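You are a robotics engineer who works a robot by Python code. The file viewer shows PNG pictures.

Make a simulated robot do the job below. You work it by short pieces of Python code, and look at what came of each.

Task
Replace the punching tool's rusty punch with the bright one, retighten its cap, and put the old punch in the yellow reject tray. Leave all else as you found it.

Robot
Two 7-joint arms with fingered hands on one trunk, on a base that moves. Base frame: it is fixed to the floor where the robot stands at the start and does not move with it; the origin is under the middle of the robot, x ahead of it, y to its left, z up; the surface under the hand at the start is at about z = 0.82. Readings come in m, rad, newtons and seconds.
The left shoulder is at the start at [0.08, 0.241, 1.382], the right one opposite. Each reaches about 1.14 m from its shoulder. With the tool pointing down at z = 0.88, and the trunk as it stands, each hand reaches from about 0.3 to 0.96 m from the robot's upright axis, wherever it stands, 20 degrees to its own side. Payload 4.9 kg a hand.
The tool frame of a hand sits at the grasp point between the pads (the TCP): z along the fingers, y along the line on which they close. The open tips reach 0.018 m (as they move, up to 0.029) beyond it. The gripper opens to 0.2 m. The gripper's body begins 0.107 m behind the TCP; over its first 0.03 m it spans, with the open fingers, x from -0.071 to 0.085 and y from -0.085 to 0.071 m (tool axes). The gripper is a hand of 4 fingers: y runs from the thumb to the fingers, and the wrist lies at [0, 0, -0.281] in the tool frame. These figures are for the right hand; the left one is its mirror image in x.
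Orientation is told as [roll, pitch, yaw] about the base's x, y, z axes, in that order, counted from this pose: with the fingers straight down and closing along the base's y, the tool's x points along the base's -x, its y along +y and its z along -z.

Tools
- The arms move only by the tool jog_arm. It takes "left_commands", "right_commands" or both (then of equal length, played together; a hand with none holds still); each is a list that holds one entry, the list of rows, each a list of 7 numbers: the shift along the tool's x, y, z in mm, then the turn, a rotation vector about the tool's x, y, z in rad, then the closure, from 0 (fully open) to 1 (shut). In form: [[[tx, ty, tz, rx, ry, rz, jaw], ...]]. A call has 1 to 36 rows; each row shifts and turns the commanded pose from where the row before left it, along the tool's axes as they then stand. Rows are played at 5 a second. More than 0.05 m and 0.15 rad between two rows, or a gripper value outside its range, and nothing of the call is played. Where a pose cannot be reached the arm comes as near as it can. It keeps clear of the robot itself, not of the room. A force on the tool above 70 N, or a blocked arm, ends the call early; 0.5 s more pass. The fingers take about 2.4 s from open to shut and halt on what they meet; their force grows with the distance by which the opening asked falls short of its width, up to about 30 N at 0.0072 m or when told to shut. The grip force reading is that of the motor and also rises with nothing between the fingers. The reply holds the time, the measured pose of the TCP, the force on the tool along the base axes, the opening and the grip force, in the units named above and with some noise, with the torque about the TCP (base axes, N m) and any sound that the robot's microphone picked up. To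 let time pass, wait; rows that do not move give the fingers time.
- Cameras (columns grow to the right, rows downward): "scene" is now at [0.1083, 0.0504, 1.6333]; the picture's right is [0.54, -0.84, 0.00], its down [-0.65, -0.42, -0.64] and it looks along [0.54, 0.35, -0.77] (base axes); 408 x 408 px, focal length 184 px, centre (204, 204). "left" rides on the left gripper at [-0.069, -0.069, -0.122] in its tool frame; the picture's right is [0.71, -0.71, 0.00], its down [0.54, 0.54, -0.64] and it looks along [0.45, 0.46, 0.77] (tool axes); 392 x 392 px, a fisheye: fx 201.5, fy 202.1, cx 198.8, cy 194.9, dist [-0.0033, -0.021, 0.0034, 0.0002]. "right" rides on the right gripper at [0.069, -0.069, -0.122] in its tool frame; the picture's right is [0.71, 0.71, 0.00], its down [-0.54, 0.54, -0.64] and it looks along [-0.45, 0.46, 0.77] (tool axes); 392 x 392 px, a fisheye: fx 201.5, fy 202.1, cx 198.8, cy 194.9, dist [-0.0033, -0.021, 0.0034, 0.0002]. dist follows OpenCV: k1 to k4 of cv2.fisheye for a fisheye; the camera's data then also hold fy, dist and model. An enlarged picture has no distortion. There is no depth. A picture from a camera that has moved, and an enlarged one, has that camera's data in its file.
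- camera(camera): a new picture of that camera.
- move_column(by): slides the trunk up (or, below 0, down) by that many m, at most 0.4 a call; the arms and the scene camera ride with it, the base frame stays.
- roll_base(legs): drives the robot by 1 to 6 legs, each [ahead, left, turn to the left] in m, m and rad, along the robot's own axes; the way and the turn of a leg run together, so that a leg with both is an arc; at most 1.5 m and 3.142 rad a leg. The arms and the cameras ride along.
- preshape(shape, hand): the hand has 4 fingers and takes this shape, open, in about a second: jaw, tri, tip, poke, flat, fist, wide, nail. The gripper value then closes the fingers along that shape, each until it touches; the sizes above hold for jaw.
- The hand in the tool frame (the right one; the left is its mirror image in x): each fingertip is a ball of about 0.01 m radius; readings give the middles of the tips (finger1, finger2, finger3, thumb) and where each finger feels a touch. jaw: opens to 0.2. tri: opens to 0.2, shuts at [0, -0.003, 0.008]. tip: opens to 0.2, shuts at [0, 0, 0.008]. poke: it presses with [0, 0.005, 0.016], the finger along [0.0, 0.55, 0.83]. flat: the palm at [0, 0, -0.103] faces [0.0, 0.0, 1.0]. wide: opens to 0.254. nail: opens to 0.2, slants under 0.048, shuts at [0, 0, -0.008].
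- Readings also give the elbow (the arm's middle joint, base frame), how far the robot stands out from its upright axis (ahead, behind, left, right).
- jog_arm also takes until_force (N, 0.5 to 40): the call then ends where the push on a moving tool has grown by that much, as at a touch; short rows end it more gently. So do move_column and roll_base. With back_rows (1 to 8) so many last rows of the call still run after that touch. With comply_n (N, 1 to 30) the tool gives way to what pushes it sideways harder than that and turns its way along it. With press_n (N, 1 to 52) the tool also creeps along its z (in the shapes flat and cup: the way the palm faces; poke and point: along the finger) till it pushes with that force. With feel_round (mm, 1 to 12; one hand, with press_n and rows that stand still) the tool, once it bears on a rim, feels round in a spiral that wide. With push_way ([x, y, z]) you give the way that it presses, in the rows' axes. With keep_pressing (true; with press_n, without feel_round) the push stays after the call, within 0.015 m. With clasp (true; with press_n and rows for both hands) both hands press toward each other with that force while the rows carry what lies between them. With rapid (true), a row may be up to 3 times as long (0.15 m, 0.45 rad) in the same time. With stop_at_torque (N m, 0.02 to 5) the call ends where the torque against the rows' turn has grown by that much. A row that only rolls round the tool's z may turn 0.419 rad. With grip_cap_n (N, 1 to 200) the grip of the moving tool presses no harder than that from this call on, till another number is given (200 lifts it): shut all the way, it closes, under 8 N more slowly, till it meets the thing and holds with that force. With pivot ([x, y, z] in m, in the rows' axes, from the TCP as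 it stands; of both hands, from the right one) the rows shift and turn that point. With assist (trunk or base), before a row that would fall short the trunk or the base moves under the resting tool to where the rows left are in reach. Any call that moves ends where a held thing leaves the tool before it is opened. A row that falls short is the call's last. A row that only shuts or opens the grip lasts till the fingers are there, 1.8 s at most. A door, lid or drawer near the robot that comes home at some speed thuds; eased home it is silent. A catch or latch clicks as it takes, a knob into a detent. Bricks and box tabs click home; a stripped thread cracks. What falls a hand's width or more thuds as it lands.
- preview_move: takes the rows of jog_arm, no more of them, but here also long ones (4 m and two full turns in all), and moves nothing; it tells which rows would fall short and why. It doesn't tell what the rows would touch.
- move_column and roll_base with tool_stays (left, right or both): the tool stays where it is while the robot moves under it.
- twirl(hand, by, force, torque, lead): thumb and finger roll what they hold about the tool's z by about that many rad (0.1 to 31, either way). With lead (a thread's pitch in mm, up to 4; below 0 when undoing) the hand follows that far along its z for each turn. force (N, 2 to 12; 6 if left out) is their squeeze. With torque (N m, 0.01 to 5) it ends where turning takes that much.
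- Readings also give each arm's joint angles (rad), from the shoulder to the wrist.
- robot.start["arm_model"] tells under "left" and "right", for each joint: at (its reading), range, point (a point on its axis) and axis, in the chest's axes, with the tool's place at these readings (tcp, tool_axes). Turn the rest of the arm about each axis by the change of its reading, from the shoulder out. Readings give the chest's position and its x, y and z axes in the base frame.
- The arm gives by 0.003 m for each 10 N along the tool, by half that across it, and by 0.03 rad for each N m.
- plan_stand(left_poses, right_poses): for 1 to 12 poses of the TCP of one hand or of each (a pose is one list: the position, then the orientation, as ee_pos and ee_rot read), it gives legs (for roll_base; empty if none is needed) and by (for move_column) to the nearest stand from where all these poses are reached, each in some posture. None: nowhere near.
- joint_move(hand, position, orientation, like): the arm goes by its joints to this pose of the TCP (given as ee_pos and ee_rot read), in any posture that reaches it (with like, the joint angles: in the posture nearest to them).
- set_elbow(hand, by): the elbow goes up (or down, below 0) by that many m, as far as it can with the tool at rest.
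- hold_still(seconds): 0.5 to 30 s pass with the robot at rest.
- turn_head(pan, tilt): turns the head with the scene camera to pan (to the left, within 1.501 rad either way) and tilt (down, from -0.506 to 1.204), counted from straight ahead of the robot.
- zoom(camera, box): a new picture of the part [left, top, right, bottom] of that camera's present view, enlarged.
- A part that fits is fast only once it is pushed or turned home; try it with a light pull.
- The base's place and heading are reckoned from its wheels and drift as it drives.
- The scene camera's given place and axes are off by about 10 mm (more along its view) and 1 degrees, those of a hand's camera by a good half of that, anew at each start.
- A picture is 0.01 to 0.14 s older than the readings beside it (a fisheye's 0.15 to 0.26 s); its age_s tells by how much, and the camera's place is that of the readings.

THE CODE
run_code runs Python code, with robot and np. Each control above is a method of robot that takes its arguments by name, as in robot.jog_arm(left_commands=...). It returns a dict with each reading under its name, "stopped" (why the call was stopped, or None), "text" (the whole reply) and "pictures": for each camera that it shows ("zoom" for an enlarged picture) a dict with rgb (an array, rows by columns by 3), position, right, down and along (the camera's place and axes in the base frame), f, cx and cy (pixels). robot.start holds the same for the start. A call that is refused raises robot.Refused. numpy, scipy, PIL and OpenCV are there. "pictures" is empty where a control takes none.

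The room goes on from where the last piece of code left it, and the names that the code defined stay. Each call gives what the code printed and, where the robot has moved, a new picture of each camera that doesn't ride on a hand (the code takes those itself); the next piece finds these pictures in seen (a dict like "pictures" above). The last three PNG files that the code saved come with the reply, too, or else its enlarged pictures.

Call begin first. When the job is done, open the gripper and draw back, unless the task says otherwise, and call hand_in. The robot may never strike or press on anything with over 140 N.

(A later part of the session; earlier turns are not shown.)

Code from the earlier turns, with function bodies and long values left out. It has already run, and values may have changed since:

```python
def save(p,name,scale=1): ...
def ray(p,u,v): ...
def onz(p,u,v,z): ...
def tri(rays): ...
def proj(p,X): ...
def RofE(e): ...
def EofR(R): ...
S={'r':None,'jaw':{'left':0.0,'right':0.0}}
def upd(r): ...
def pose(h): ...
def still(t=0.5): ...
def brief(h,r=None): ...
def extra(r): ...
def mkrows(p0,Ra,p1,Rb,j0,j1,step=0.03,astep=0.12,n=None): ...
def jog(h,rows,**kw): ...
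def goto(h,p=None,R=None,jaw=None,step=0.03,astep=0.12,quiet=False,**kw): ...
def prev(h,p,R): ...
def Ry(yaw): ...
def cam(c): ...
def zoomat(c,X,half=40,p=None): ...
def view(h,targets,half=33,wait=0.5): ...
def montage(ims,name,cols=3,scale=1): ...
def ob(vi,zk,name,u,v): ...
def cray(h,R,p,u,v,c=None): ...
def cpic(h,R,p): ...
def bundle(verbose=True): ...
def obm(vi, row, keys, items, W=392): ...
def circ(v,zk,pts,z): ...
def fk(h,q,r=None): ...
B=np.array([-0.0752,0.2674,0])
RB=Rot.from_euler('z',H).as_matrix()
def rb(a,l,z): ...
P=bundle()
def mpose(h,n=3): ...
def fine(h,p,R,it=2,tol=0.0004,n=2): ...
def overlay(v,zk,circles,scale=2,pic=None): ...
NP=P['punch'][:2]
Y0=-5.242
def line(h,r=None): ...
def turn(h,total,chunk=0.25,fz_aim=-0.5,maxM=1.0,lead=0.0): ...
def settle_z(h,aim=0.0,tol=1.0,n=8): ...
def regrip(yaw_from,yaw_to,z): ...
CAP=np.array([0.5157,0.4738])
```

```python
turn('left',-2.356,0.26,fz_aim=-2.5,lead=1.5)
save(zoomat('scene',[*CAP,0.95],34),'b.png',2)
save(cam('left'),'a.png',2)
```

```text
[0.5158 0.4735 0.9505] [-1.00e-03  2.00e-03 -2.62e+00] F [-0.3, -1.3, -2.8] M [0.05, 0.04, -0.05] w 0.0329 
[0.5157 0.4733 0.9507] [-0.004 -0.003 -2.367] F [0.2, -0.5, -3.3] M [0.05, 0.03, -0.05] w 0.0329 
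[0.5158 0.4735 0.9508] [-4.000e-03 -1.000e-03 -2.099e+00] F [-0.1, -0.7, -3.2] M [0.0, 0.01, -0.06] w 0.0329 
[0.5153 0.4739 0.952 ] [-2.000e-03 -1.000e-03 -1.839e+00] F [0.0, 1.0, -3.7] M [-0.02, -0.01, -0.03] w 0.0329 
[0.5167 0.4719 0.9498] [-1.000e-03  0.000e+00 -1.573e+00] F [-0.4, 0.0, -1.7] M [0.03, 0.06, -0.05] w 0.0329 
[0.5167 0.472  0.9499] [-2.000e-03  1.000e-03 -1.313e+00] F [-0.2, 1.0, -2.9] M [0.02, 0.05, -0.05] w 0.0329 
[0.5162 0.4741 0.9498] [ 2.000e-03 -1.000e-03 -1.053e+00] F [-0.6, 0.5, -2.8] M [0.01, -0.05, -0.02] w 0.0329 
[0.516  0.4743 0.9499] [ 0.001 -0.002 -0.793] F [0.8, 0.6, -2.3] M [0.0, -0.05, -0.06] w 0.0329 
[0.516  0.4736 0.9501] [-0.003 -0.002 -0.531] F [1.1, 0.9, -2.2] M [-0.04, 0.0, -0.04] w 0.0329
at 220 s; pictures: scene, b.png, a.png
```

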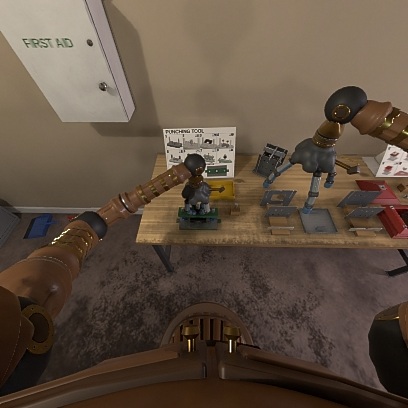

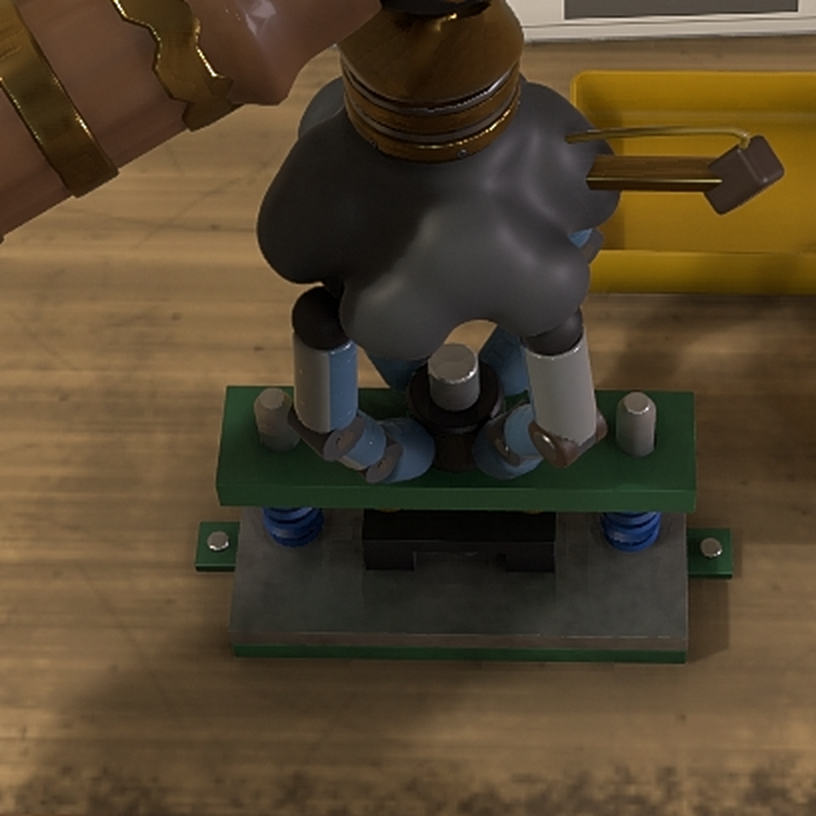

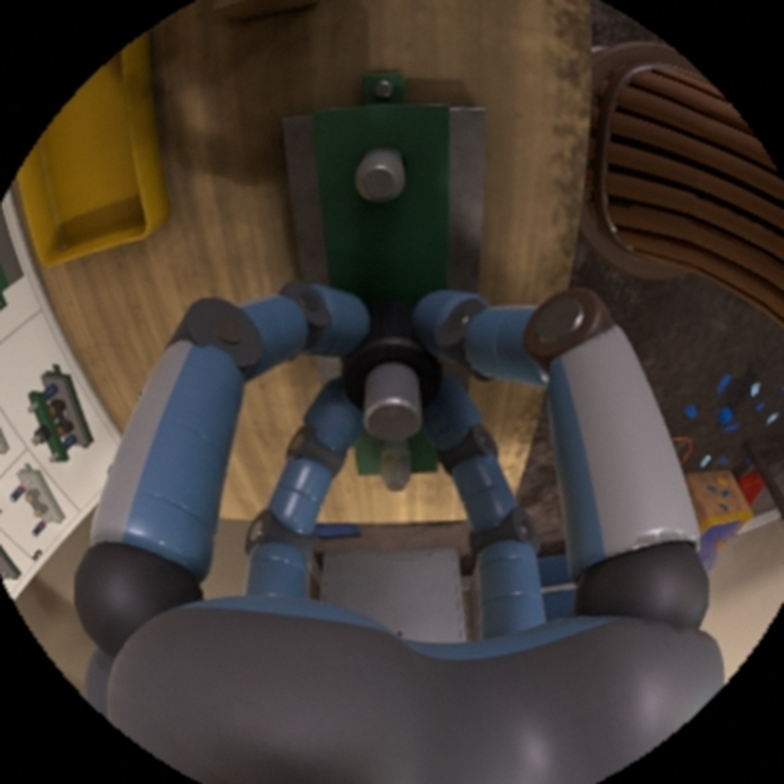

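```python
p_free,R_free=pose('left')
for i in range(5):
    r=jog('left',[[0,0,-1.0,0,0,0,1.0],[0,0,0,0,0,0,1.0],[0,0,0,0,0,0,1.0]]); line('left')
    if r['left_contact_force'][2]<-7: break
save(zoomat('scene',[*CAP,0.95],34),'b.png',2)
```

```text
[0.5164 0.4726 0.9517] [-0.001 -0.001 -0.531] F [0.4, -0.4, -4.2] M [-0.03, -0.01, -0.02] w 0.0329 
[0.5141 0.4729 0.9511] [-0.001 -0.001 -0.531] F [-0.2, 1.2, -7.1] M [0.0, -0.01, -0.01] w 0.0329
at 221 s; pictures: scene, b.png
```

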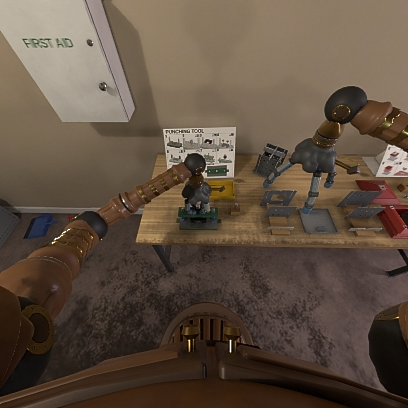

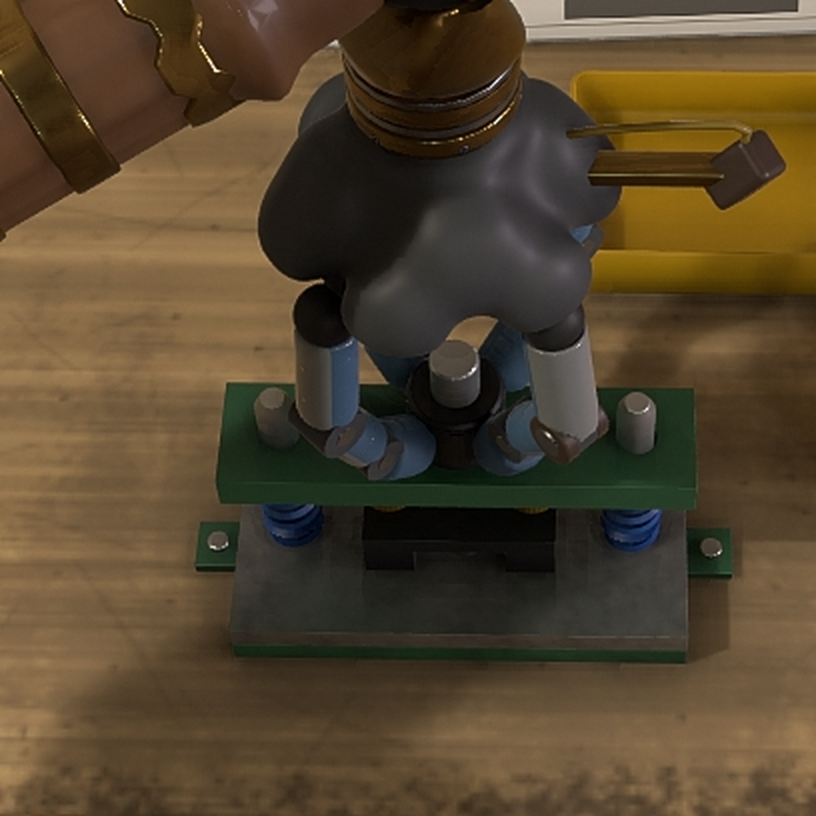

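```python
settle_z('left')
r=jog('left',[[0,0,0,0,0,0,0.73]]*2); line('left')
goto('left',[*CAP,1.03],Ry(-0.532),step=0.01,quiet=True)
goto('left',[0.47,0.52,1.08],Ry(-2.0),jaw=0.3)
T2={'cap':P['cap']-[0,0,0.02],'pilR':P['pilR']-[0,0,0.015]}
v=view('left',T2)
cc=[(CAP,0.974,0.010,(255,0,0)),(CAP,0.954,0.010,(255,255,0)),(CAP,0.922,0.0195,(0,255,255)),(P['pilR'],0.949,0.005,(255,0,0))]
montage([overlay(v,'cap',cc),overlay(v,'pilR',cc)],'a.png',2)
save(zoomat('scene',[*CAP,0.93],34),'b.png',2)
```

```text
[0.5154 0.4733 0.9498] [-0.003 -0.001 -0.531] F [0.0, 0.3, -0.9] M [-0.06, 0.06, -0.04] w 0.0329 
[0.5154 0.4733 0.9502] [-0.001 -0.001 -0.531] F [-0.3, 0.0, -0.3] M [-0.04, 0.0, 0.03] w 0.0561 
left t 233.9 pos [0.4698 0.5187 1.0805] rot [-0.003  0.005 -1.997] F [-0.9, -0.2, -0.4] M [-0.01, -0.02, 0.02] w 0.1375 gf 0.0 stopped None
   >> left joints allow a turn about the tool's z of: [3.665, -2.443]
at 234 s; pictures: scene, a.png, b.png
```

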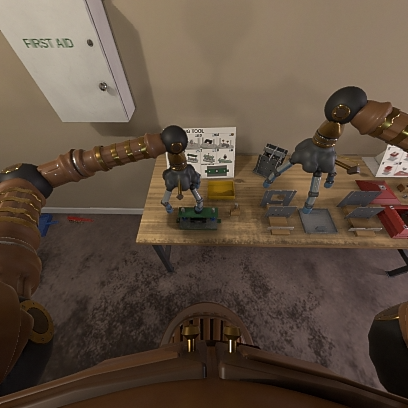

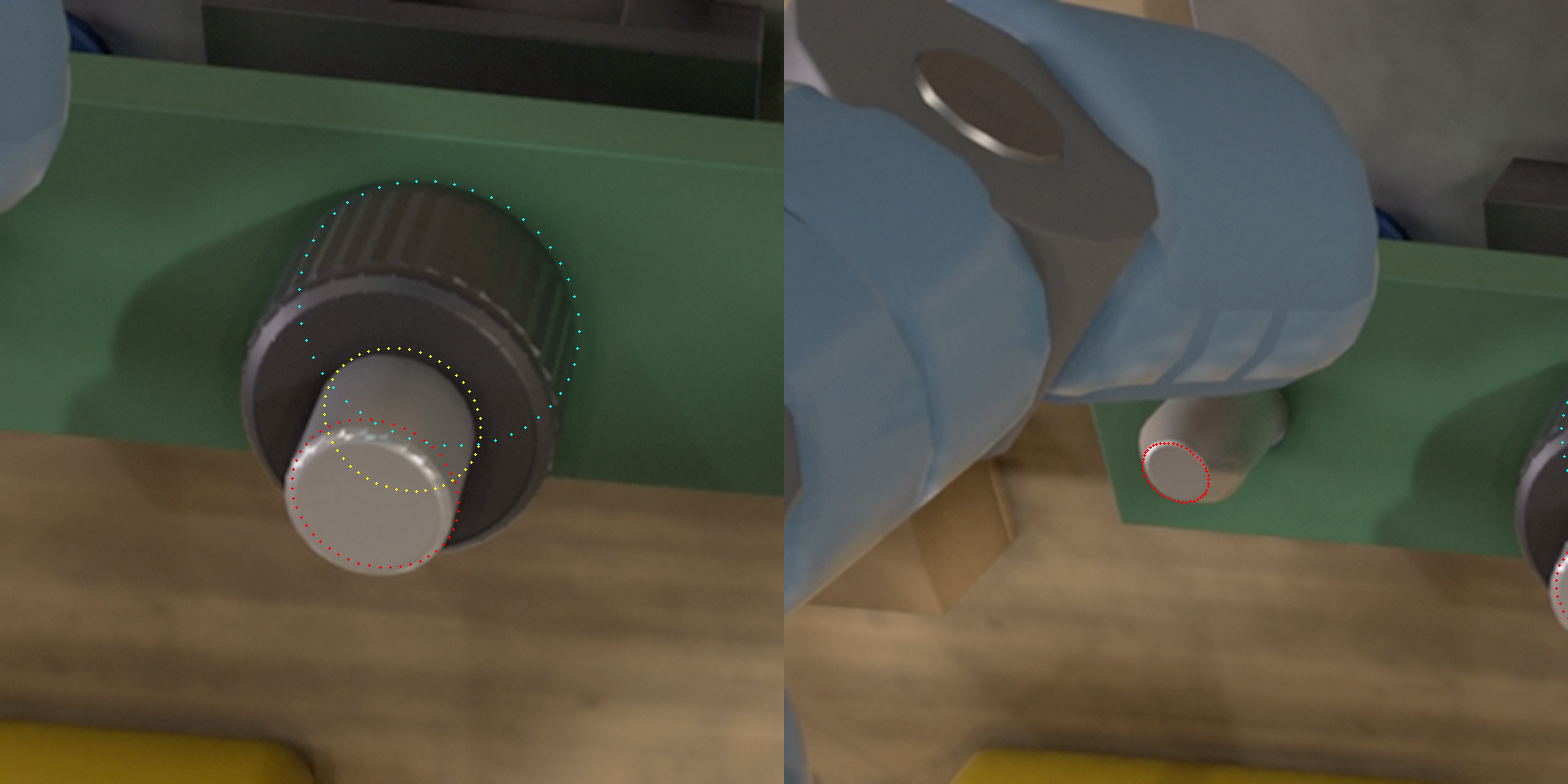

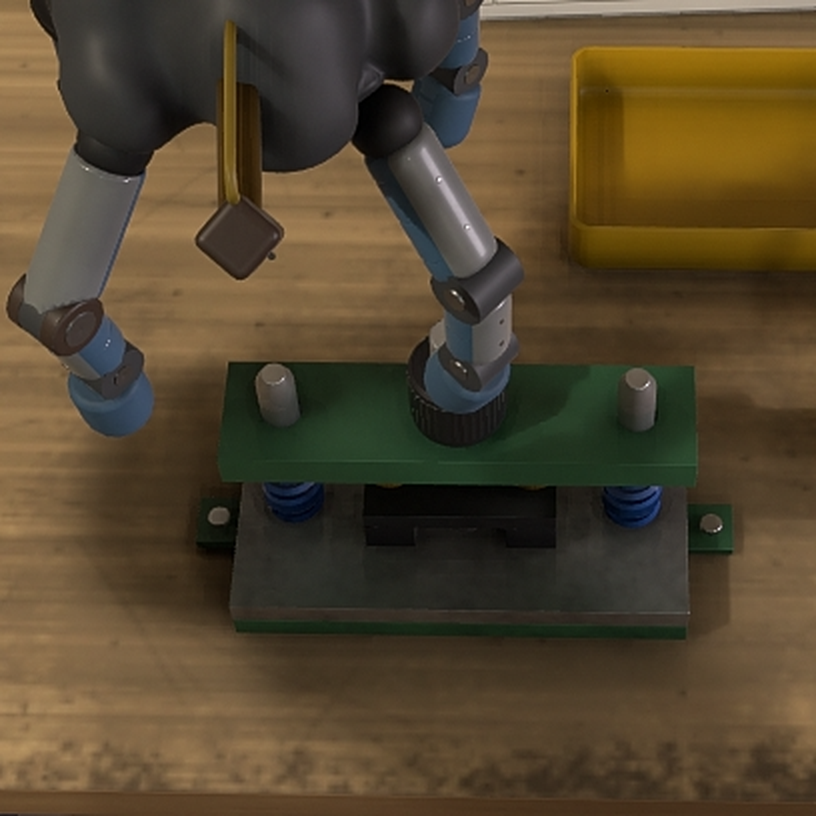

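```python
def grip_cap(yaw,z):
    goto('left',[*CAP,z+0.03],Ry(yaw),jaw=0.73,quiet=True)
    fine('left',[*CAP,z+0.025],Ry(yaw),it=1,n=1)
    goto('left',[*CAP,z],Ry(yaw),step=0.005,until_force=4,quiet=True); line('left')
    fine('left',[*CAP,z],Ry(yaw),n=1)
    r=jog('left',[[0,0,0,0,0,0,1.0]]*3,grip_cap_n=7); line('left')
    r=jog('left',[[0,0,0,0,0,0,1.0]]*4,grip_cap_n=200); line('left')
goto('left',[*CAP,1.04],Ry(-3.6),jaw=0.73,quiet=True)
goto('left',[*CAP,1.02],Ry(Y0),quiet=True)
grip_cap(Y0,0.9505)
settle_z('left')
turn('left',-4.712,0.26,fz_aim=-3.0,lead=1.0)
save(zoomat('scene',[*CAP,0.95],34),'b.png',2)
```

```text
left fine: err mm [0.1 1.4 1.2] ang 0.0091 F [ 0.7  0.3 -0.2] M [ 0.01 -0.01  0.03]
[0.5138 0.4754 0.9503] [0.007 0.    1.041] F [0.0, -0.8, -0.4] M [-0.01, 0.02, -0.01] w 0.0535 
left fine: err mm [ 0.3  0.3 -1. ] ang 0.0032 F [-0.2  0.2 -0.1] M [ 0.05 -0.02  0.04]
[0.5161 0.4737 0.9493] [ 0.00e+00 -1.00e-03  1.04e+00] F [1.0, -0.6, 0.3] M [-0.06, -0.01, -0.02] w 0.0355 
[0.5155 0.4732 0.9488] [-2.00e-03 -1.00e-03  1.04e+00] F [1.7, -1.1, 0.9] M [-0.06, -0.07, -0.01] w 0.0343 
[0.5155 0.4732 0.9488] [-2.00e-03 -1.00e-03  1.04e+00] F [1.5, -0.7, 0.0] M [-0.1, -0.09, 0.0] w 0.0343 
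[0.5144 0.475  0.9498] [-0.004 -0.002  1.299] F [1.2, 0.1, -2.5] M [-0.01, -0.08, -0.03] w 0.0341 
[0.5152 0.4733 0.9495] [0.000e+00 1.000e-03 1.563e+00] F [1.1, 1.0, -3.3] M [-0.02, -0.04, -0.03] w 0.0341 
[0.5151 0.4736 0.9496] [ 1.000e-03 -1.000e-03  1.819e+00] F [1.2, -0.4, -4.4] M [0.01, -0.04, -0.04] w 0.0342 
[0.5156 0.4733 0.9511] [-0.003 -0.004  2.091] F [-0.9, -0.1, -3.0] M [-0.02, 0.05, -0.03] w 0.0344 
[0.5153 0.4739 0.9505] [-0.003 -0.005  2.349] F [0.2, 0.2, -3.3] M [-0.02, -0.03, -0.08] w 0.0344 
[0.5146 0.4734 0.9495] [-0.006 -0.003  2.607] F [-0.6, 0.8, -2.3] M [0.03, 0.02, -0.03] w 0.0344 
[0.5149 0.4723 0.95  ] [-5.00e-03 -1.00e-03  2.87e+00] F [0.1, 0.6, -2.3] M [0.06, -0.03, -0.03] w 0.0344 
[0.515  0.4723 0.9502] [-0.007  0.004  3.132] F [-0.4, -0.2, -2.6] M [0.03, -0.01, -0.05] w 0.0344 
[0.5154 0.4723 0.9502] [-4.000e-03 -1.000e-03 -2.896e+00] F [-0.1, -0.8, -2.6] M [0.06, 0.01, -0.04] w 0.0344 
[0.5144 0.4725 0.9503] [ 0.000e+00 -1.000e-03 -2.624e+00] F [0.5, 0.4, -2.7] M [0.04, 0.01, -0.03] w 0.0344 
[0.5153 0.4732 0.9507] [-0.003  0.01  -2.367] F [0.8, -1.1, -1.4] M [-0.01, 0.05, -0.05] w 0.0344 
[0.515  0.4731 0.9507] [-6.000e-03  1.000e-03 -2.099e+00] F [2.7, 0.4, 0.5] M [0.03, 0.0, -0.03] w 0.0344 
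[0.5148 0.4731 0.951 ] [ 0.002  0.008 -1.841] F [3.5, 0.7, -3.6] M [-0.01, -0.08, -0.05] w 0.0344 
[0.5152 0.4731 0.9511] [ 0.002  0.003 -1.579] F [1.2, 0.5, -3.0] M [0.02, -0.04, -0.03] w 0.0344 
[0.5153 0.473  0.9512] [-0.003  0.003 -1.323] F [2.7, -0.9, -3.7] M [-0.05, -0.08, -0.05] w 0.0344 
[0.5155 0.473  0.9515] [ 3.000e-03 -1.000e-03 -1.053e+00] F [0.9, 0.2, -3.4] M [0.01, 0.0, -0.05] w 0.0344 
[0.5155 0.4733 0.9515] [ 0.003  0.003 -0.796] F [0.8, -0.7, -2.4] M [-0.07, -0.04, -0.04] w 0.0344 
[0.5164 0.472  0.9516] [ 0.     0.    -0.532] F [-0.2, 0.1, -2.7] M [-0.03, 0.01, 0.01] w 0.0344
at 268 s; pictures: scene, b.png
```

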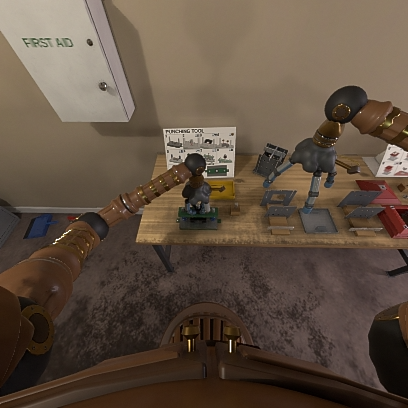

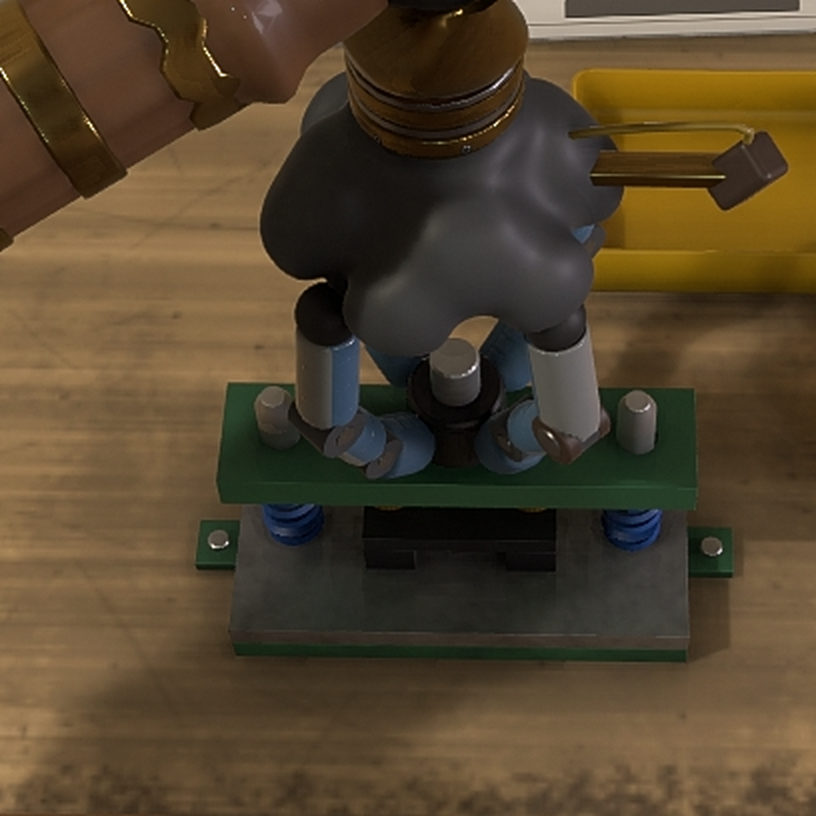

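```python
jog('left',[[0,0,0.7,0,0,0,1.0]]*2); line('left')
settle_z('left')
def Rfrom(zdir,camdir,h):
    # tool z along zdir, camera offset direction as near as possible to camdir
    z=np.array(zdir,float);z/=np.linalg.norm(z); c=np.array(camdir,float); c-=z*(c@z); c/=np.linalg.norm(c)
    ct=np.array([1,-1,0.] if h=='right' else [-1,-1,0.])/np.sqrt(2); zt=np.array([0,0,1.])
    return np.c_[c,np.cross(z,c),z]@np.c_[ct,np.cross(zt,ct),zt].T
print(RB.T@(np.array([*CAP,0.92])-B), RB.T@(np.array([*NP,0.9])-B))
for camdir in ([0,0,-1],[0,0,1],RB@np.array([-1,1,0]),RB@np.array([1,-1,0])):
    Rs=Rfrom(RB@np.array([0.8,0.6,-0.1]),camdir,'right')
    print(camdir); prev('right',rb(0.44,-0.12,1.02),Rs)
print(S['r']['right_joint angles'])
```

```text
[0.5171 0.4736 0.9509] [-0.002 -0.001 -0.529] F [-0.4, 1.3, -0.8] M [-0.05, 0.03, 0.05] w 0.0344 
[0.5171 0.4736 0.9509] [-0.002 -0.001 -0.529] F [0.3, -0.1, -0.4] M [-0.07, 0.05, 0.01] w 0.0344 
[0.62437535 0.04380855 0.92      ] [ 0.68171837 -0.15682646  0.9       ]
[0, 0, -1]
right hand would fall short: row 6, 7, 11 (row 6: joint 4 at its end (1 is at the shoulder); short by 0.008 m and 0.035 rad; another posture of the arm reaches the last pose; with assist the robot looks for a place from which the rows are in reach)
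right fingertips at the last pose, as now bent (base frame): [[0.319, 0.318, 0.943], [0.329, 0.33, 1.096], [0.451, 0.235, 1.096], [0.442, 0.222, 0.942]]
[0, 0, 1]
right hand would fall short: row 7, 8, 9, 10, 11, 12, 13, 14, 15, 16, 17, 18, 19, 20, 21 (row 7: joint 4 at its end (1 is at the shoulder); short by 0.007 m and 0.07 rad; another posture of the arm reaches the last pose; with assist the robot looks for a place from which the rows are in reach)
right fingertips at the last pose, as now bent (base frame): [[0.451, 0.235, 1.096], [0.441, 0.223, 0.942], [0.32, 0.318, 0.942], [0.329, 0.33, 1.096]]
[-1.22770434  0.70195588  0.        ]
right hand would fall short: row 14, 15, 16 (row 14: joint 1 at its end (1 is at the shoulder); short by 0.007 m and 0.052 rad; another posture of the arm reaches the last pose; with assist the robot looks for a place from which the rows are in reach)
right fingertips at the last pose, as now bent (base frame): [[0.328, 0.33, 1.094], [0.45, 0.236, 1.097], [0.443, 0.222, 0.944], [0.32, 0.317, 0.94]]
[ 1.22770434 -0.70195588  0.        ]
right hand would fall short: row 5, 6, 7, 8, 9, 10, 11, 12, 13, 14, 15 (row 5: joint 4 at its end (1 is at the shoulder); short by 0.008 m and 0.052 rad; another posture of the arm reaches the last pose; with assist the robot looks for a place from which the rows are in reach)
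right fingertips at the last pose, as now bent (base frame): [[0.442, 0.222, 0.944], [0.32, 0.317, 0.941], [0.328, 0.33, 1.095], [0.45, 0.235, 1.098]]
[1.171, 1.484, -1.468, 2.129, 1.548, -1.703, -0.62]
at 269 s; pictures: scene
```

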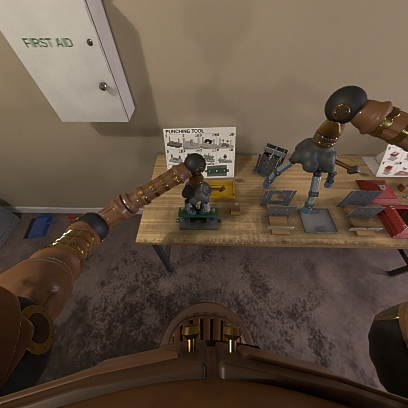

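```python
def side_pose(h,tcp,target,tilt):
    d=np.array(target)[:2]-np.array(tcp)[:2]; d/=np.linalg.norm(d)
    z=np.array([d[0]*np.sin(tilt),d[1]*np.sin(tilt),-np.cos(tilt)])
    return Rfrom(z,[-d[0],-d[1],0],h)
tcp=rb(0.46,-0.16,0.98); Rs=side_pose('right',tcp,[*CAP,0.92],0.6)
prev('right',rb(0.46,-0.20,1.08),Rs)
prev('right',tcp,Rs)
```

```text
every row is in reach
right fingertips at the last pose, as now bent (base frame): [[0.326, 0.175, 1.03], [0.377, 0.291, 1.117], [0.518, 0.229, 1.117], [0.468, 0.112, 1.03]]
every row is in reach
right fingertips at the last pose, as now bent (base frame): [[0.316, 0.213, 0.93], [0.367, 0.33, 1.017], [0.508, 0.268, 1.017], [0.457, 0.151, 0.93]]
at 269 s; pictures: scene
```

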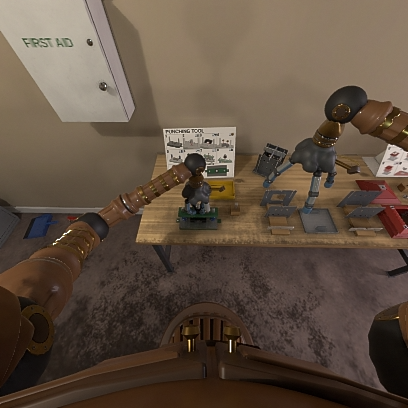

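```python
goto('right',rb(0.46,-0.20,1.10),Rs)
goto('right',tcp,Rs,step=0.015,until_force=6)
still(0.5)
F1=cam('right'); save(F1,'a.png',2)
zz=zoomat('right',[*CAP,0.93],33,F1); 
def gam(p,g=0.6): return {'rgb':(255*(np.asarray(p['rgb'])/255.)**g).astype(np.uint8)}
save(gam(zz),'b.png',2)
```

```text
right t 271.8 pos [0.4367 0.1878 1.1097] rot [ 0.403 -0.368  0.283] F [-1.9, -1.2, -0.7] M [0.01, -0.02, -0.02] w 0.2003 gf 0.0 stopped None
   >> left_touch: [[-0.0185, 0.0005, 0.0074], [-0.0002, 0.0187, 0.0063], [0.0201, 0.0005, 0.0084], [0.0001, -0.02, 0.0073]]
   >> right hand out of reach, approached as far as the arm can: row 7 (row 7: joint 4 at its end (1 is at the shoulder); short by 0.019 m and 0.052 rad)
   >> right joints allow a turn about the tool's z of: [4.014, -3.316]
right t 277.9 pos [0.4086 0.234  0.978 ] rot [ 0.449 -0.414  0.279] F [0.3, 0.6, 0.0] M [0.01, -0.01, -0.01] w 0.2003 gf 0.1 stopped None
   >> left_touch: [[-0.0193, -0.0004, 0.0082], [0.0, 0.0187, 0.0061], [0.0202, -0.0001, 0.0071], [0.0003, -0.0205, 0.007]]
   >> right joints allow a turn about the tool's z of: [3.84, -3.665]
at 278 s; pictures: scene, a.png, b.png
```

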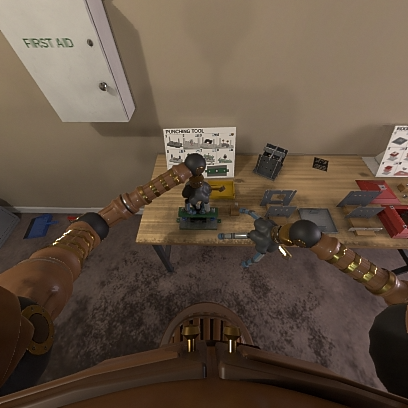

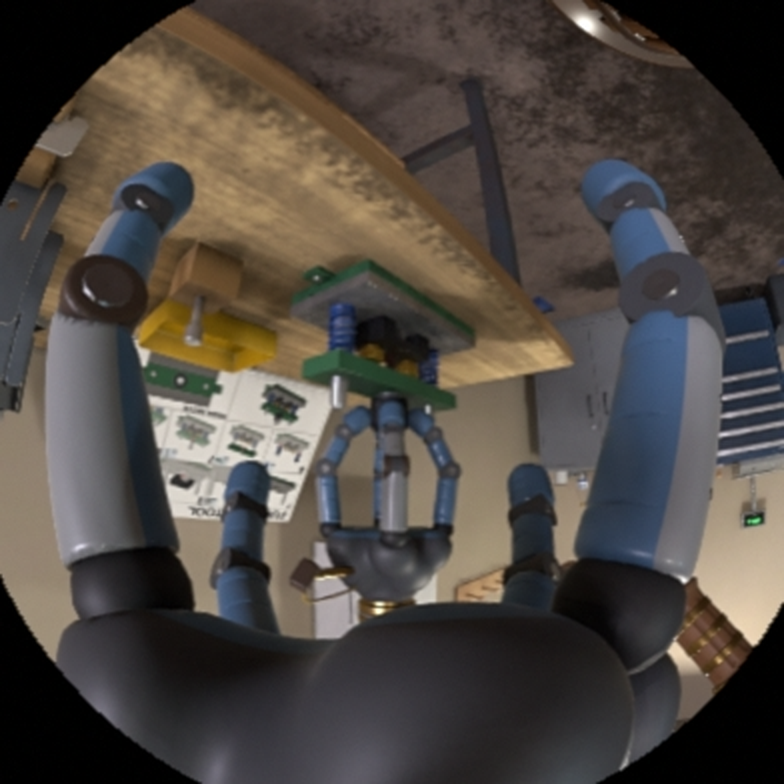

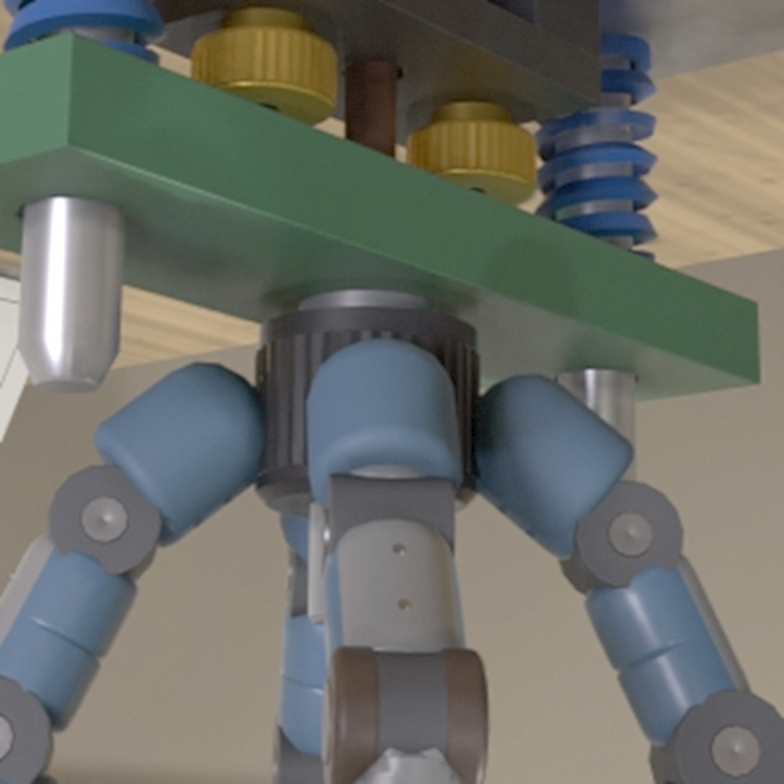

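```python
def side(X=None,half=24,h='right',g=0.6):
    z=zoomat(h,[*CAP,0.928] if X is None else X,half); return gam(z,g)['rgb'][::-1,::-1].copy()
ims=[side()]
regrip(-0.532,Y0,0.9515)
settle_z('left'); ims.append(side())
turn('left',-2.356,0.26,fz_aim=-1.5,lead=1.0); ims.append(side())
turn('left',-2.356,0.26,fz_aim=-1.5,lead=1.0); ims.append(side())
montage(ims,'a.png',2,1.5)
```

```text
[0.5171 0.4735 0.9504] [ 0.     0.001 -0.529] F [-0.3, 0.3, -0.6] M [0.02, 0.0, 0.0] w 0.0529 
[0.5138 0.4735 0.9771] [-1.000e-03 -6.000e-03  1.032e+00] F [0.2, -0.4, -0.3] M [-0.02, 0.04, 0.02] w 0.0528 
left fine: err mm [ 0.6 -0.5  0.1] ang 0.0051 F [-0.4 -0.1 -0.3] M [0.   0.05 0.04]
[0.5158 0.4747 0.9491] [0.005 0.005 1.039] F [0.2, -0.1, 0.2] M [0.0, 0.01, 0.0] w 0.0528 
left fine: err mm [0.8 0.5 0.5] ang 0.0116 F [-1.  -0.6 -1. ] M [-0.02  0.03  0.01]
[0.5164 0.4743 0.9515] [-0.008  0.003  1.049] F [0.1, 0.4, -0.4] M [0.03, 0.0, 0.03] w 0.0342 
[0.5167 0.475  0.9519] [-0.008  0.003  1.049] F [0.1, -0.6, -3.4] M [0.02, 0.02, -0.01] w 0.0343 
[0.5169 0.4748 0.9519] [-7.000e-03  1.000e-03  1.046e+00] F [-0.1, -0.7, -0.7] M [0.06, 0.01, -0.03] w 0.0342 
[0.5166 0.4747 0.9519] [-2.000e-03  1.000e-03  1.303e+00] F [-0.4, 2.2, -0.3] M [0.03, -0.01, -0.05] w 0.0342 
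[0.5165 0.4747 0.9518] [-0.002  0.002  1.567] F [0.0, 2.3, -0.1] M [0.03, 0.06, -0.04] w 0.0341 
[0.5163 0.4746 0.9519] [0.    0.002 1.83 ] F [-1.4, 3.0, 0.1] M [0.03, -0.02, -0.04] w 0.0341 
[0.5164 0.4748 0.9523] [3.000e-03 1.000e-03 2.092e+00] F [-1.2, 0.7, 0.0] M [-0.05, 0.02, -0.05] w 0.034 
[0.5162 0.4734 0.9524] [-0.003  0.005  2.355] F [-1.4, -1.4, -1.2] M [-0.04, 0.07, -0.05] w 0.034 
[0.5159 0.4738 0.9524] [-1.000e-03  8.000e-03  2.614e+00] F [-0.8, -0.1, -1.0] M [0.0, 0.07, -0.01] w 0.034 
[0.516  0.4731 0.9525] [2.000e-03 8.000e-03 2.876e+00] F [-1.5, -0.8, -1.3] M [-0.02, 0.05, -0.04] w 0.0339 
[0.516  0.4734 0.9526] [3.000e-03 3.000e-03 3.143e+00] F [-0.3, -1.2, 0.0] M [0.04, 0.03, -0.03] w 0.0337 
[0.5163 0.4731 0.9529] [ 0.005  0.    -2.881] F [-3.0, -0.4, -2.8] M [0.04, 0.1, -0.02] w 0.0338 
[0.5163 0.4735 0.9536] [ 0.008  0.    -2.623] F [-1.2, -0.9, -1.9] M [0.04, 0.04, -0.03] w 0.0338 
[0.5158 0.4736 0.9534] [ 0.007 -0.003 -2.362] F [0.1, -3.1, -1.2] M [-0.09, 0.04, -0.04] w 0.0336 
[0.5153 0.4735 0.9516] [ 0.007 -0.004 -2.095] F [0.1, -3.7, -1.1] M [0.0, 0.05, -0.02] w 0.0336 
[0.5154 0.4731 0.9516] [ 0.008 -0.002 -1.835] F [0.5, -0.9, -1.1] M [0.01, 0.04, -0.03] w 0.034 
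[0.5158 0.4731 0.9516] [ 0.    -0.002 -1.573] F [-0.1, -0.6, -0.1] M [0.01, -0.02, -0.02] w 0.0337 
[0.515  0.473  0.9521] [ 0.006 -0.004 -1.31 ] F [0.8, -0.3, -1.2] M [0.03, -0.08, -0.04] w 0.0335 
[0.5151 0.4731 0.9518] [ 0.003 -0.003 -1.053] F [3.2, 0.5, -0.4] M [0.02, -0.02, -0.07] w 0.0335 
[0.5151 0.4729 0.9544] [-0.001 -0.01  -0.791] F [1.9, 0.1, -1.4] M [0.03, -0.07, -0.05] w 0.0336 
[0.5151 0.473  0.9542] [ 0.002 -0.007 -0.525] F [3.3, 0.6, -8.0] M [0.01, -0.11, -0.04] w 0.0336
at 316 s; pictures: scene, a.png
```

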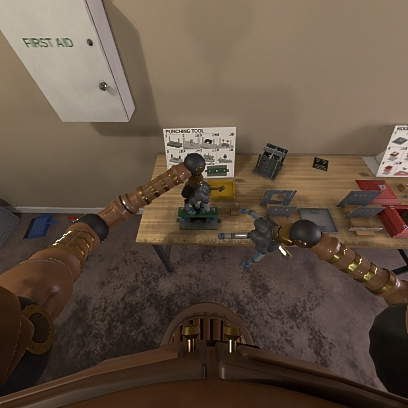

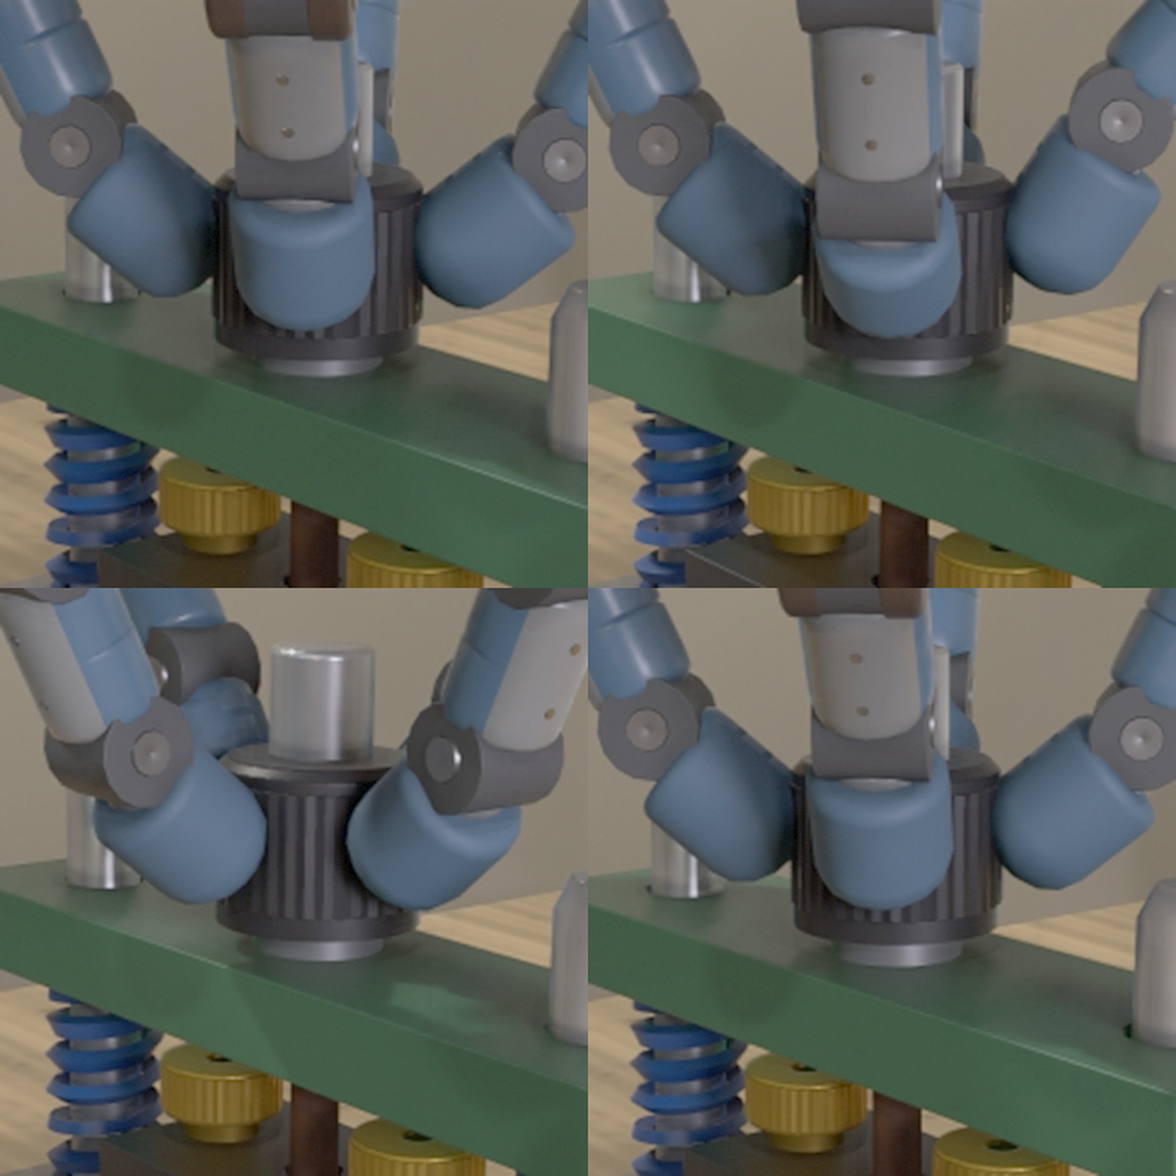

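```python
TOT=3.75
settle_z('left'); ims=[side()]
z=pose('left')[0][2]
regrip(-0.532,Y0,0.9525)
settle_z('left')
for k in range(3):
    turn('left',-1.5708,0.26,fz_aim=-1.8,lead=1.5); ims.append(side())
TOT+=0.75
montage(ims,'a.png',2,1.5)
```

```text
[0.5154 0.474  0.9517] [ 0.002 -0.005 -0.526] F [0.5, 1.0, -0.7] M [0.08, 0.04, -0.01] w 0.0343 
[0.5155 0.4738 0.9518] [ 0.001 -0.006 -0.526] F [0.8, 1.0, -0.4] M [0.02, 0.02, -0.01] w 0.054 
[0.5151 0.4737 0.9794] [0.00e+00 1.00e-03 1.04e+00] F [0.5, 0.2, 0.3] M [-0.02, 0.01, 0.0] w 0.054 
left fine: err mm [ 0.2 -0.3  0.8] ang 0.005 F [0.  0.3 0.6] M [ 0.   -0.01 -0.01]
[0.5159 0.4735 0.952 ] [-0.002 -0.002  1.037] F [-0.2, 0.4, -0.6] M [0.01, -0.04, -0.01] w 0.054 
left fine: err mm [-0.7  0.3 -0.6] ang 0.0049 F [-0.6  0.3  0.6] M [0. 0. 0.]
[0.5153 0.4737 0.9516] [-2.000e-03  1.000e-03  1.046e+00] F [0.9, 0.0, 0.1] M [-0.05, -0.04, 0.0] w 0.0352 
[0.5145 0.4739 0.9508] [-5.000e-03  1.000e-03  1.047e+00] F [0.2, -1.8, 0.0] M [-0.1, -0.06, 0.0] w 0.0353 
[0.5145 0.4739 0.9508] [-5.000e-03  1.000e-03  1.047e+00] F [1.9, -1.9, 0.2] M [-0.03, -0.08, -0.05] w 0.0353 
[0.5159 0.474  0.9518] [0.    0.002 1.304] F [1.1, 0.7, -4.5] M [-0.03, -0.03, -0.03] w 0.0344 
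[0.5158 0.4736 0.9517] [0.002 0.003 1.567] F [0.0, 0.6, -3.4] M [-0.03, -0.06, -0.03] w 0.0344 
[0.5156 0.4737 0.9518] [0.    0.002 1.829] F [0.0, -0.5, -0.1] M [0.02, -0.05, -0.1] w 0.0349 
[0.5145 0.473  0.9521] [2.000e-03 1.000e-03 2.091e+00] F [-0.4, -1.2, 0.0] M [0.04, -0.04, -0.04] w 0.0349 
[0.5144 0.4735 0.9523] [-2.000e-03 -3.000e-03  2.353e+00] F [-1.2, -0.1, -2.9] M [0.02, 0.03, -0.01] w 0.0347 
[0.5143 0.4733 0.9523] [ 0.000e+00 -2.000e-03  2.611e+00] F [-1.2, -0.8, -0.8] M [0.01, -0.04, -0.01] w 0.0347 
[0.5144 0.4734 0.9524] [-1.000e-03 -1.000e-03  2.879e+00] F [-0.3, 0.7, 0.9] M [0.0, 0.01, 0.01] w 0.035 
[0.5165 0.4738 0.9524] [-2.00e-03 -2.00e-03  3.14e+00] F [-0.1, -0.6, 0.0] M [-0.03, 0.05, 0.0] w 0.0343 
[0.5154 0.4738 0.9535] [ 4.00e-03  2.00e-03 -2.88e+00] F [-1.0, -0.3, -2.0] M [0.03, 0.01, 0.02] w 0.0347 
[0.5166 0.4729 0.9529] [ 0.    -0.003 -2.619] F [-0.3, -0.6, -2.6] M [0.0, 0.0, -0.01] w 0.0349 
[0.5159 0.4729 0.9548] [ 0.00e+00 -2.00e-03 -2.36e+00] F [0.0, 0.0, -2.4] M [-0.01, -0.01, 0.03] w 0.0346 
[0.5157 0.4728 0.9544] [-5.000e-03 -1.000e-03 -2.098e+00] F [-0.3, -1.3, -2.4] M [-0.01, 0.04, 0.02] w 0.0348 
[0.5157 0.4731 0.9547] [-6.000e-03  1.000e-03 -1.835e+00] F [0.2, 0.6, -1.7] M [0.01, 0.01, 0.0] w 0.0348 
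[0.5149 0.473  0.9535] [-1.00e-03  0.00e+00 -1.57e+00] F [0.0, -0.3, -1.2] M [0.01, 0.01, -0.01] w 0.0345 
[0.517  0.4744 0.9543] [ 0.003  0.002 -1.309] F [0.4, 0.2, -3.0] M [0.01, -0.01, -0.01] w 0.0344 
[0.517  0.4737 0.9536] [-0.002  0.004 -1.051] F [0.3, 0.8, -2.5] M [0.01, -0.03, -0.03] w 0.0344 
[0.5158 0.4729 0.9535] [ 0.     0.002 -0.784] F [0.1, 0.3, -1.4] M [-0.02, 0.03, -0.03] w 0.0344 
[0.5153 0.4727 0.9532] [ 0.001  0.003 -0.523] F [-0.3, -0.3, -2.0] M [0.02, 0.03, -0.02] w 0.0344
at 357 s; pictures: scene, a.png
```

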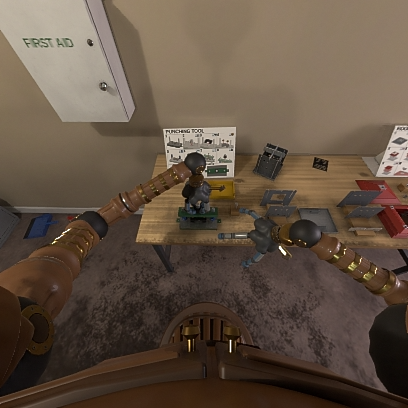

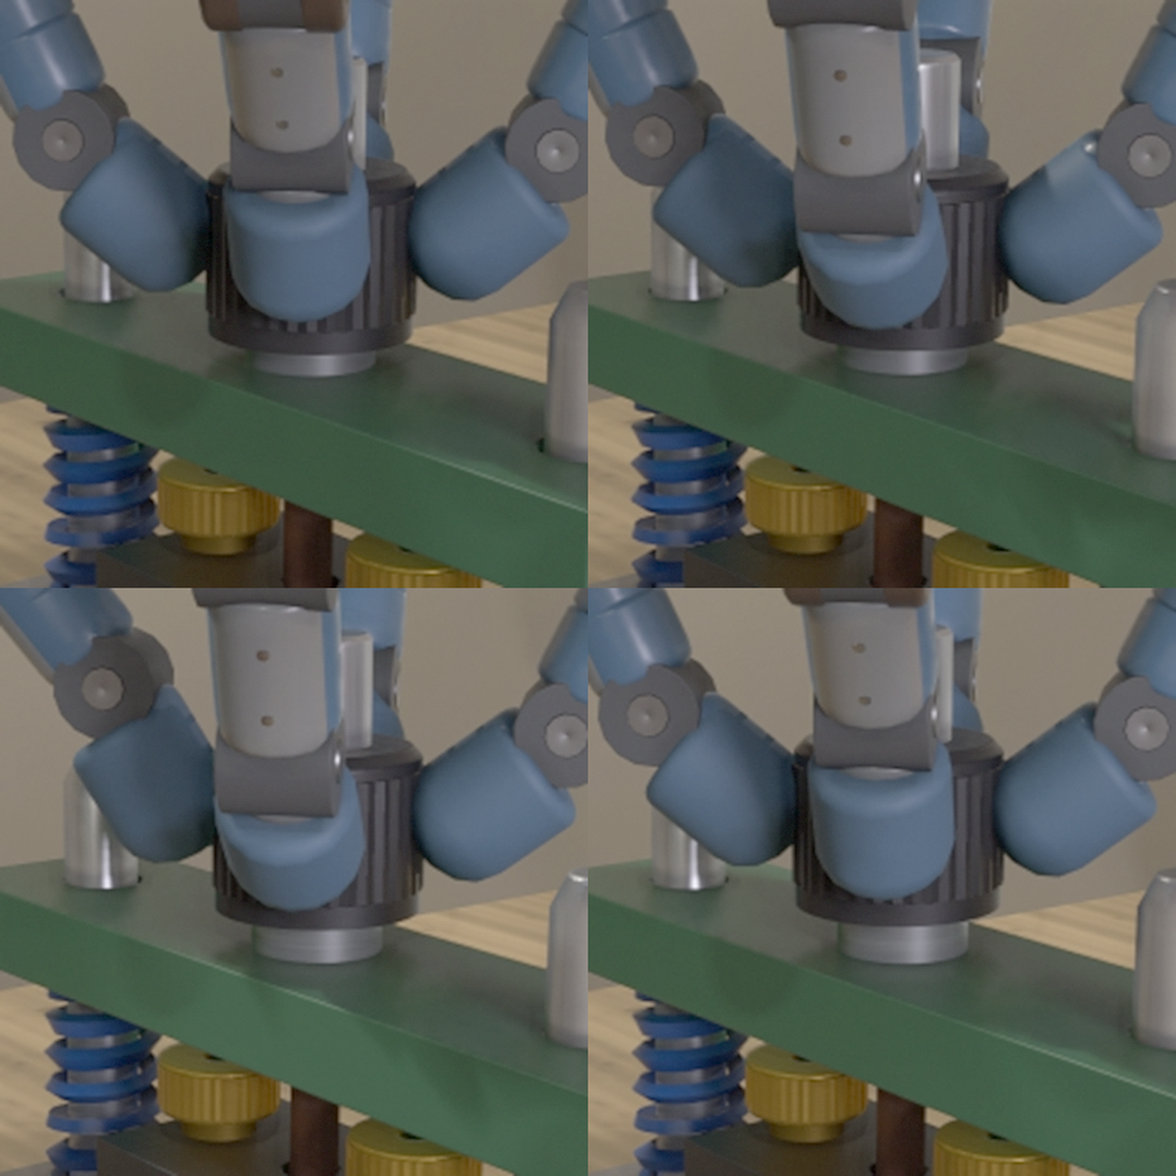

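```python
cap_free=pose('left'); print(cap_free[0])
ims=[]
for i in range(4):
    r=jog('left',[[0,0,-1.5,0,0,0,1.0]]*2,until_force=4); line('left'); ims.append(side([*CAP,0.935],30))
    if r['stopped']: break
montage(ims,'a.png',2,1.5)
```

```text
[0.5153 0.4727 0.9532]
[0.5149 0.4729 0.9568] [ 0.003  0.005 -0.525] F [0.0, -0.4, -2.2] M [-0.03, 0.0, 0.0] w 0.0344 
[0.516  0.4733 0.9601] [ 0.003  0.005 -0.525] F [0.0, -0.2, -2.4] M [0.01, 0.01, 0.0] w 0.0344 
[0.5149 0.4723 0.9619] [ 0.003  0.005 -0.525] F [-0.5, 0.1, -2.4] M [0.01, 0.0, 0.01] w 0.0345 
[0.5153 0.4718 0.964 ] [ 0.003  0.005 -0.525] F [0.2, 0.3, -2.4] M [-0.02, 0.01, -0.03] w 0.0345
at 361 s; pictures: scene, a.png
```

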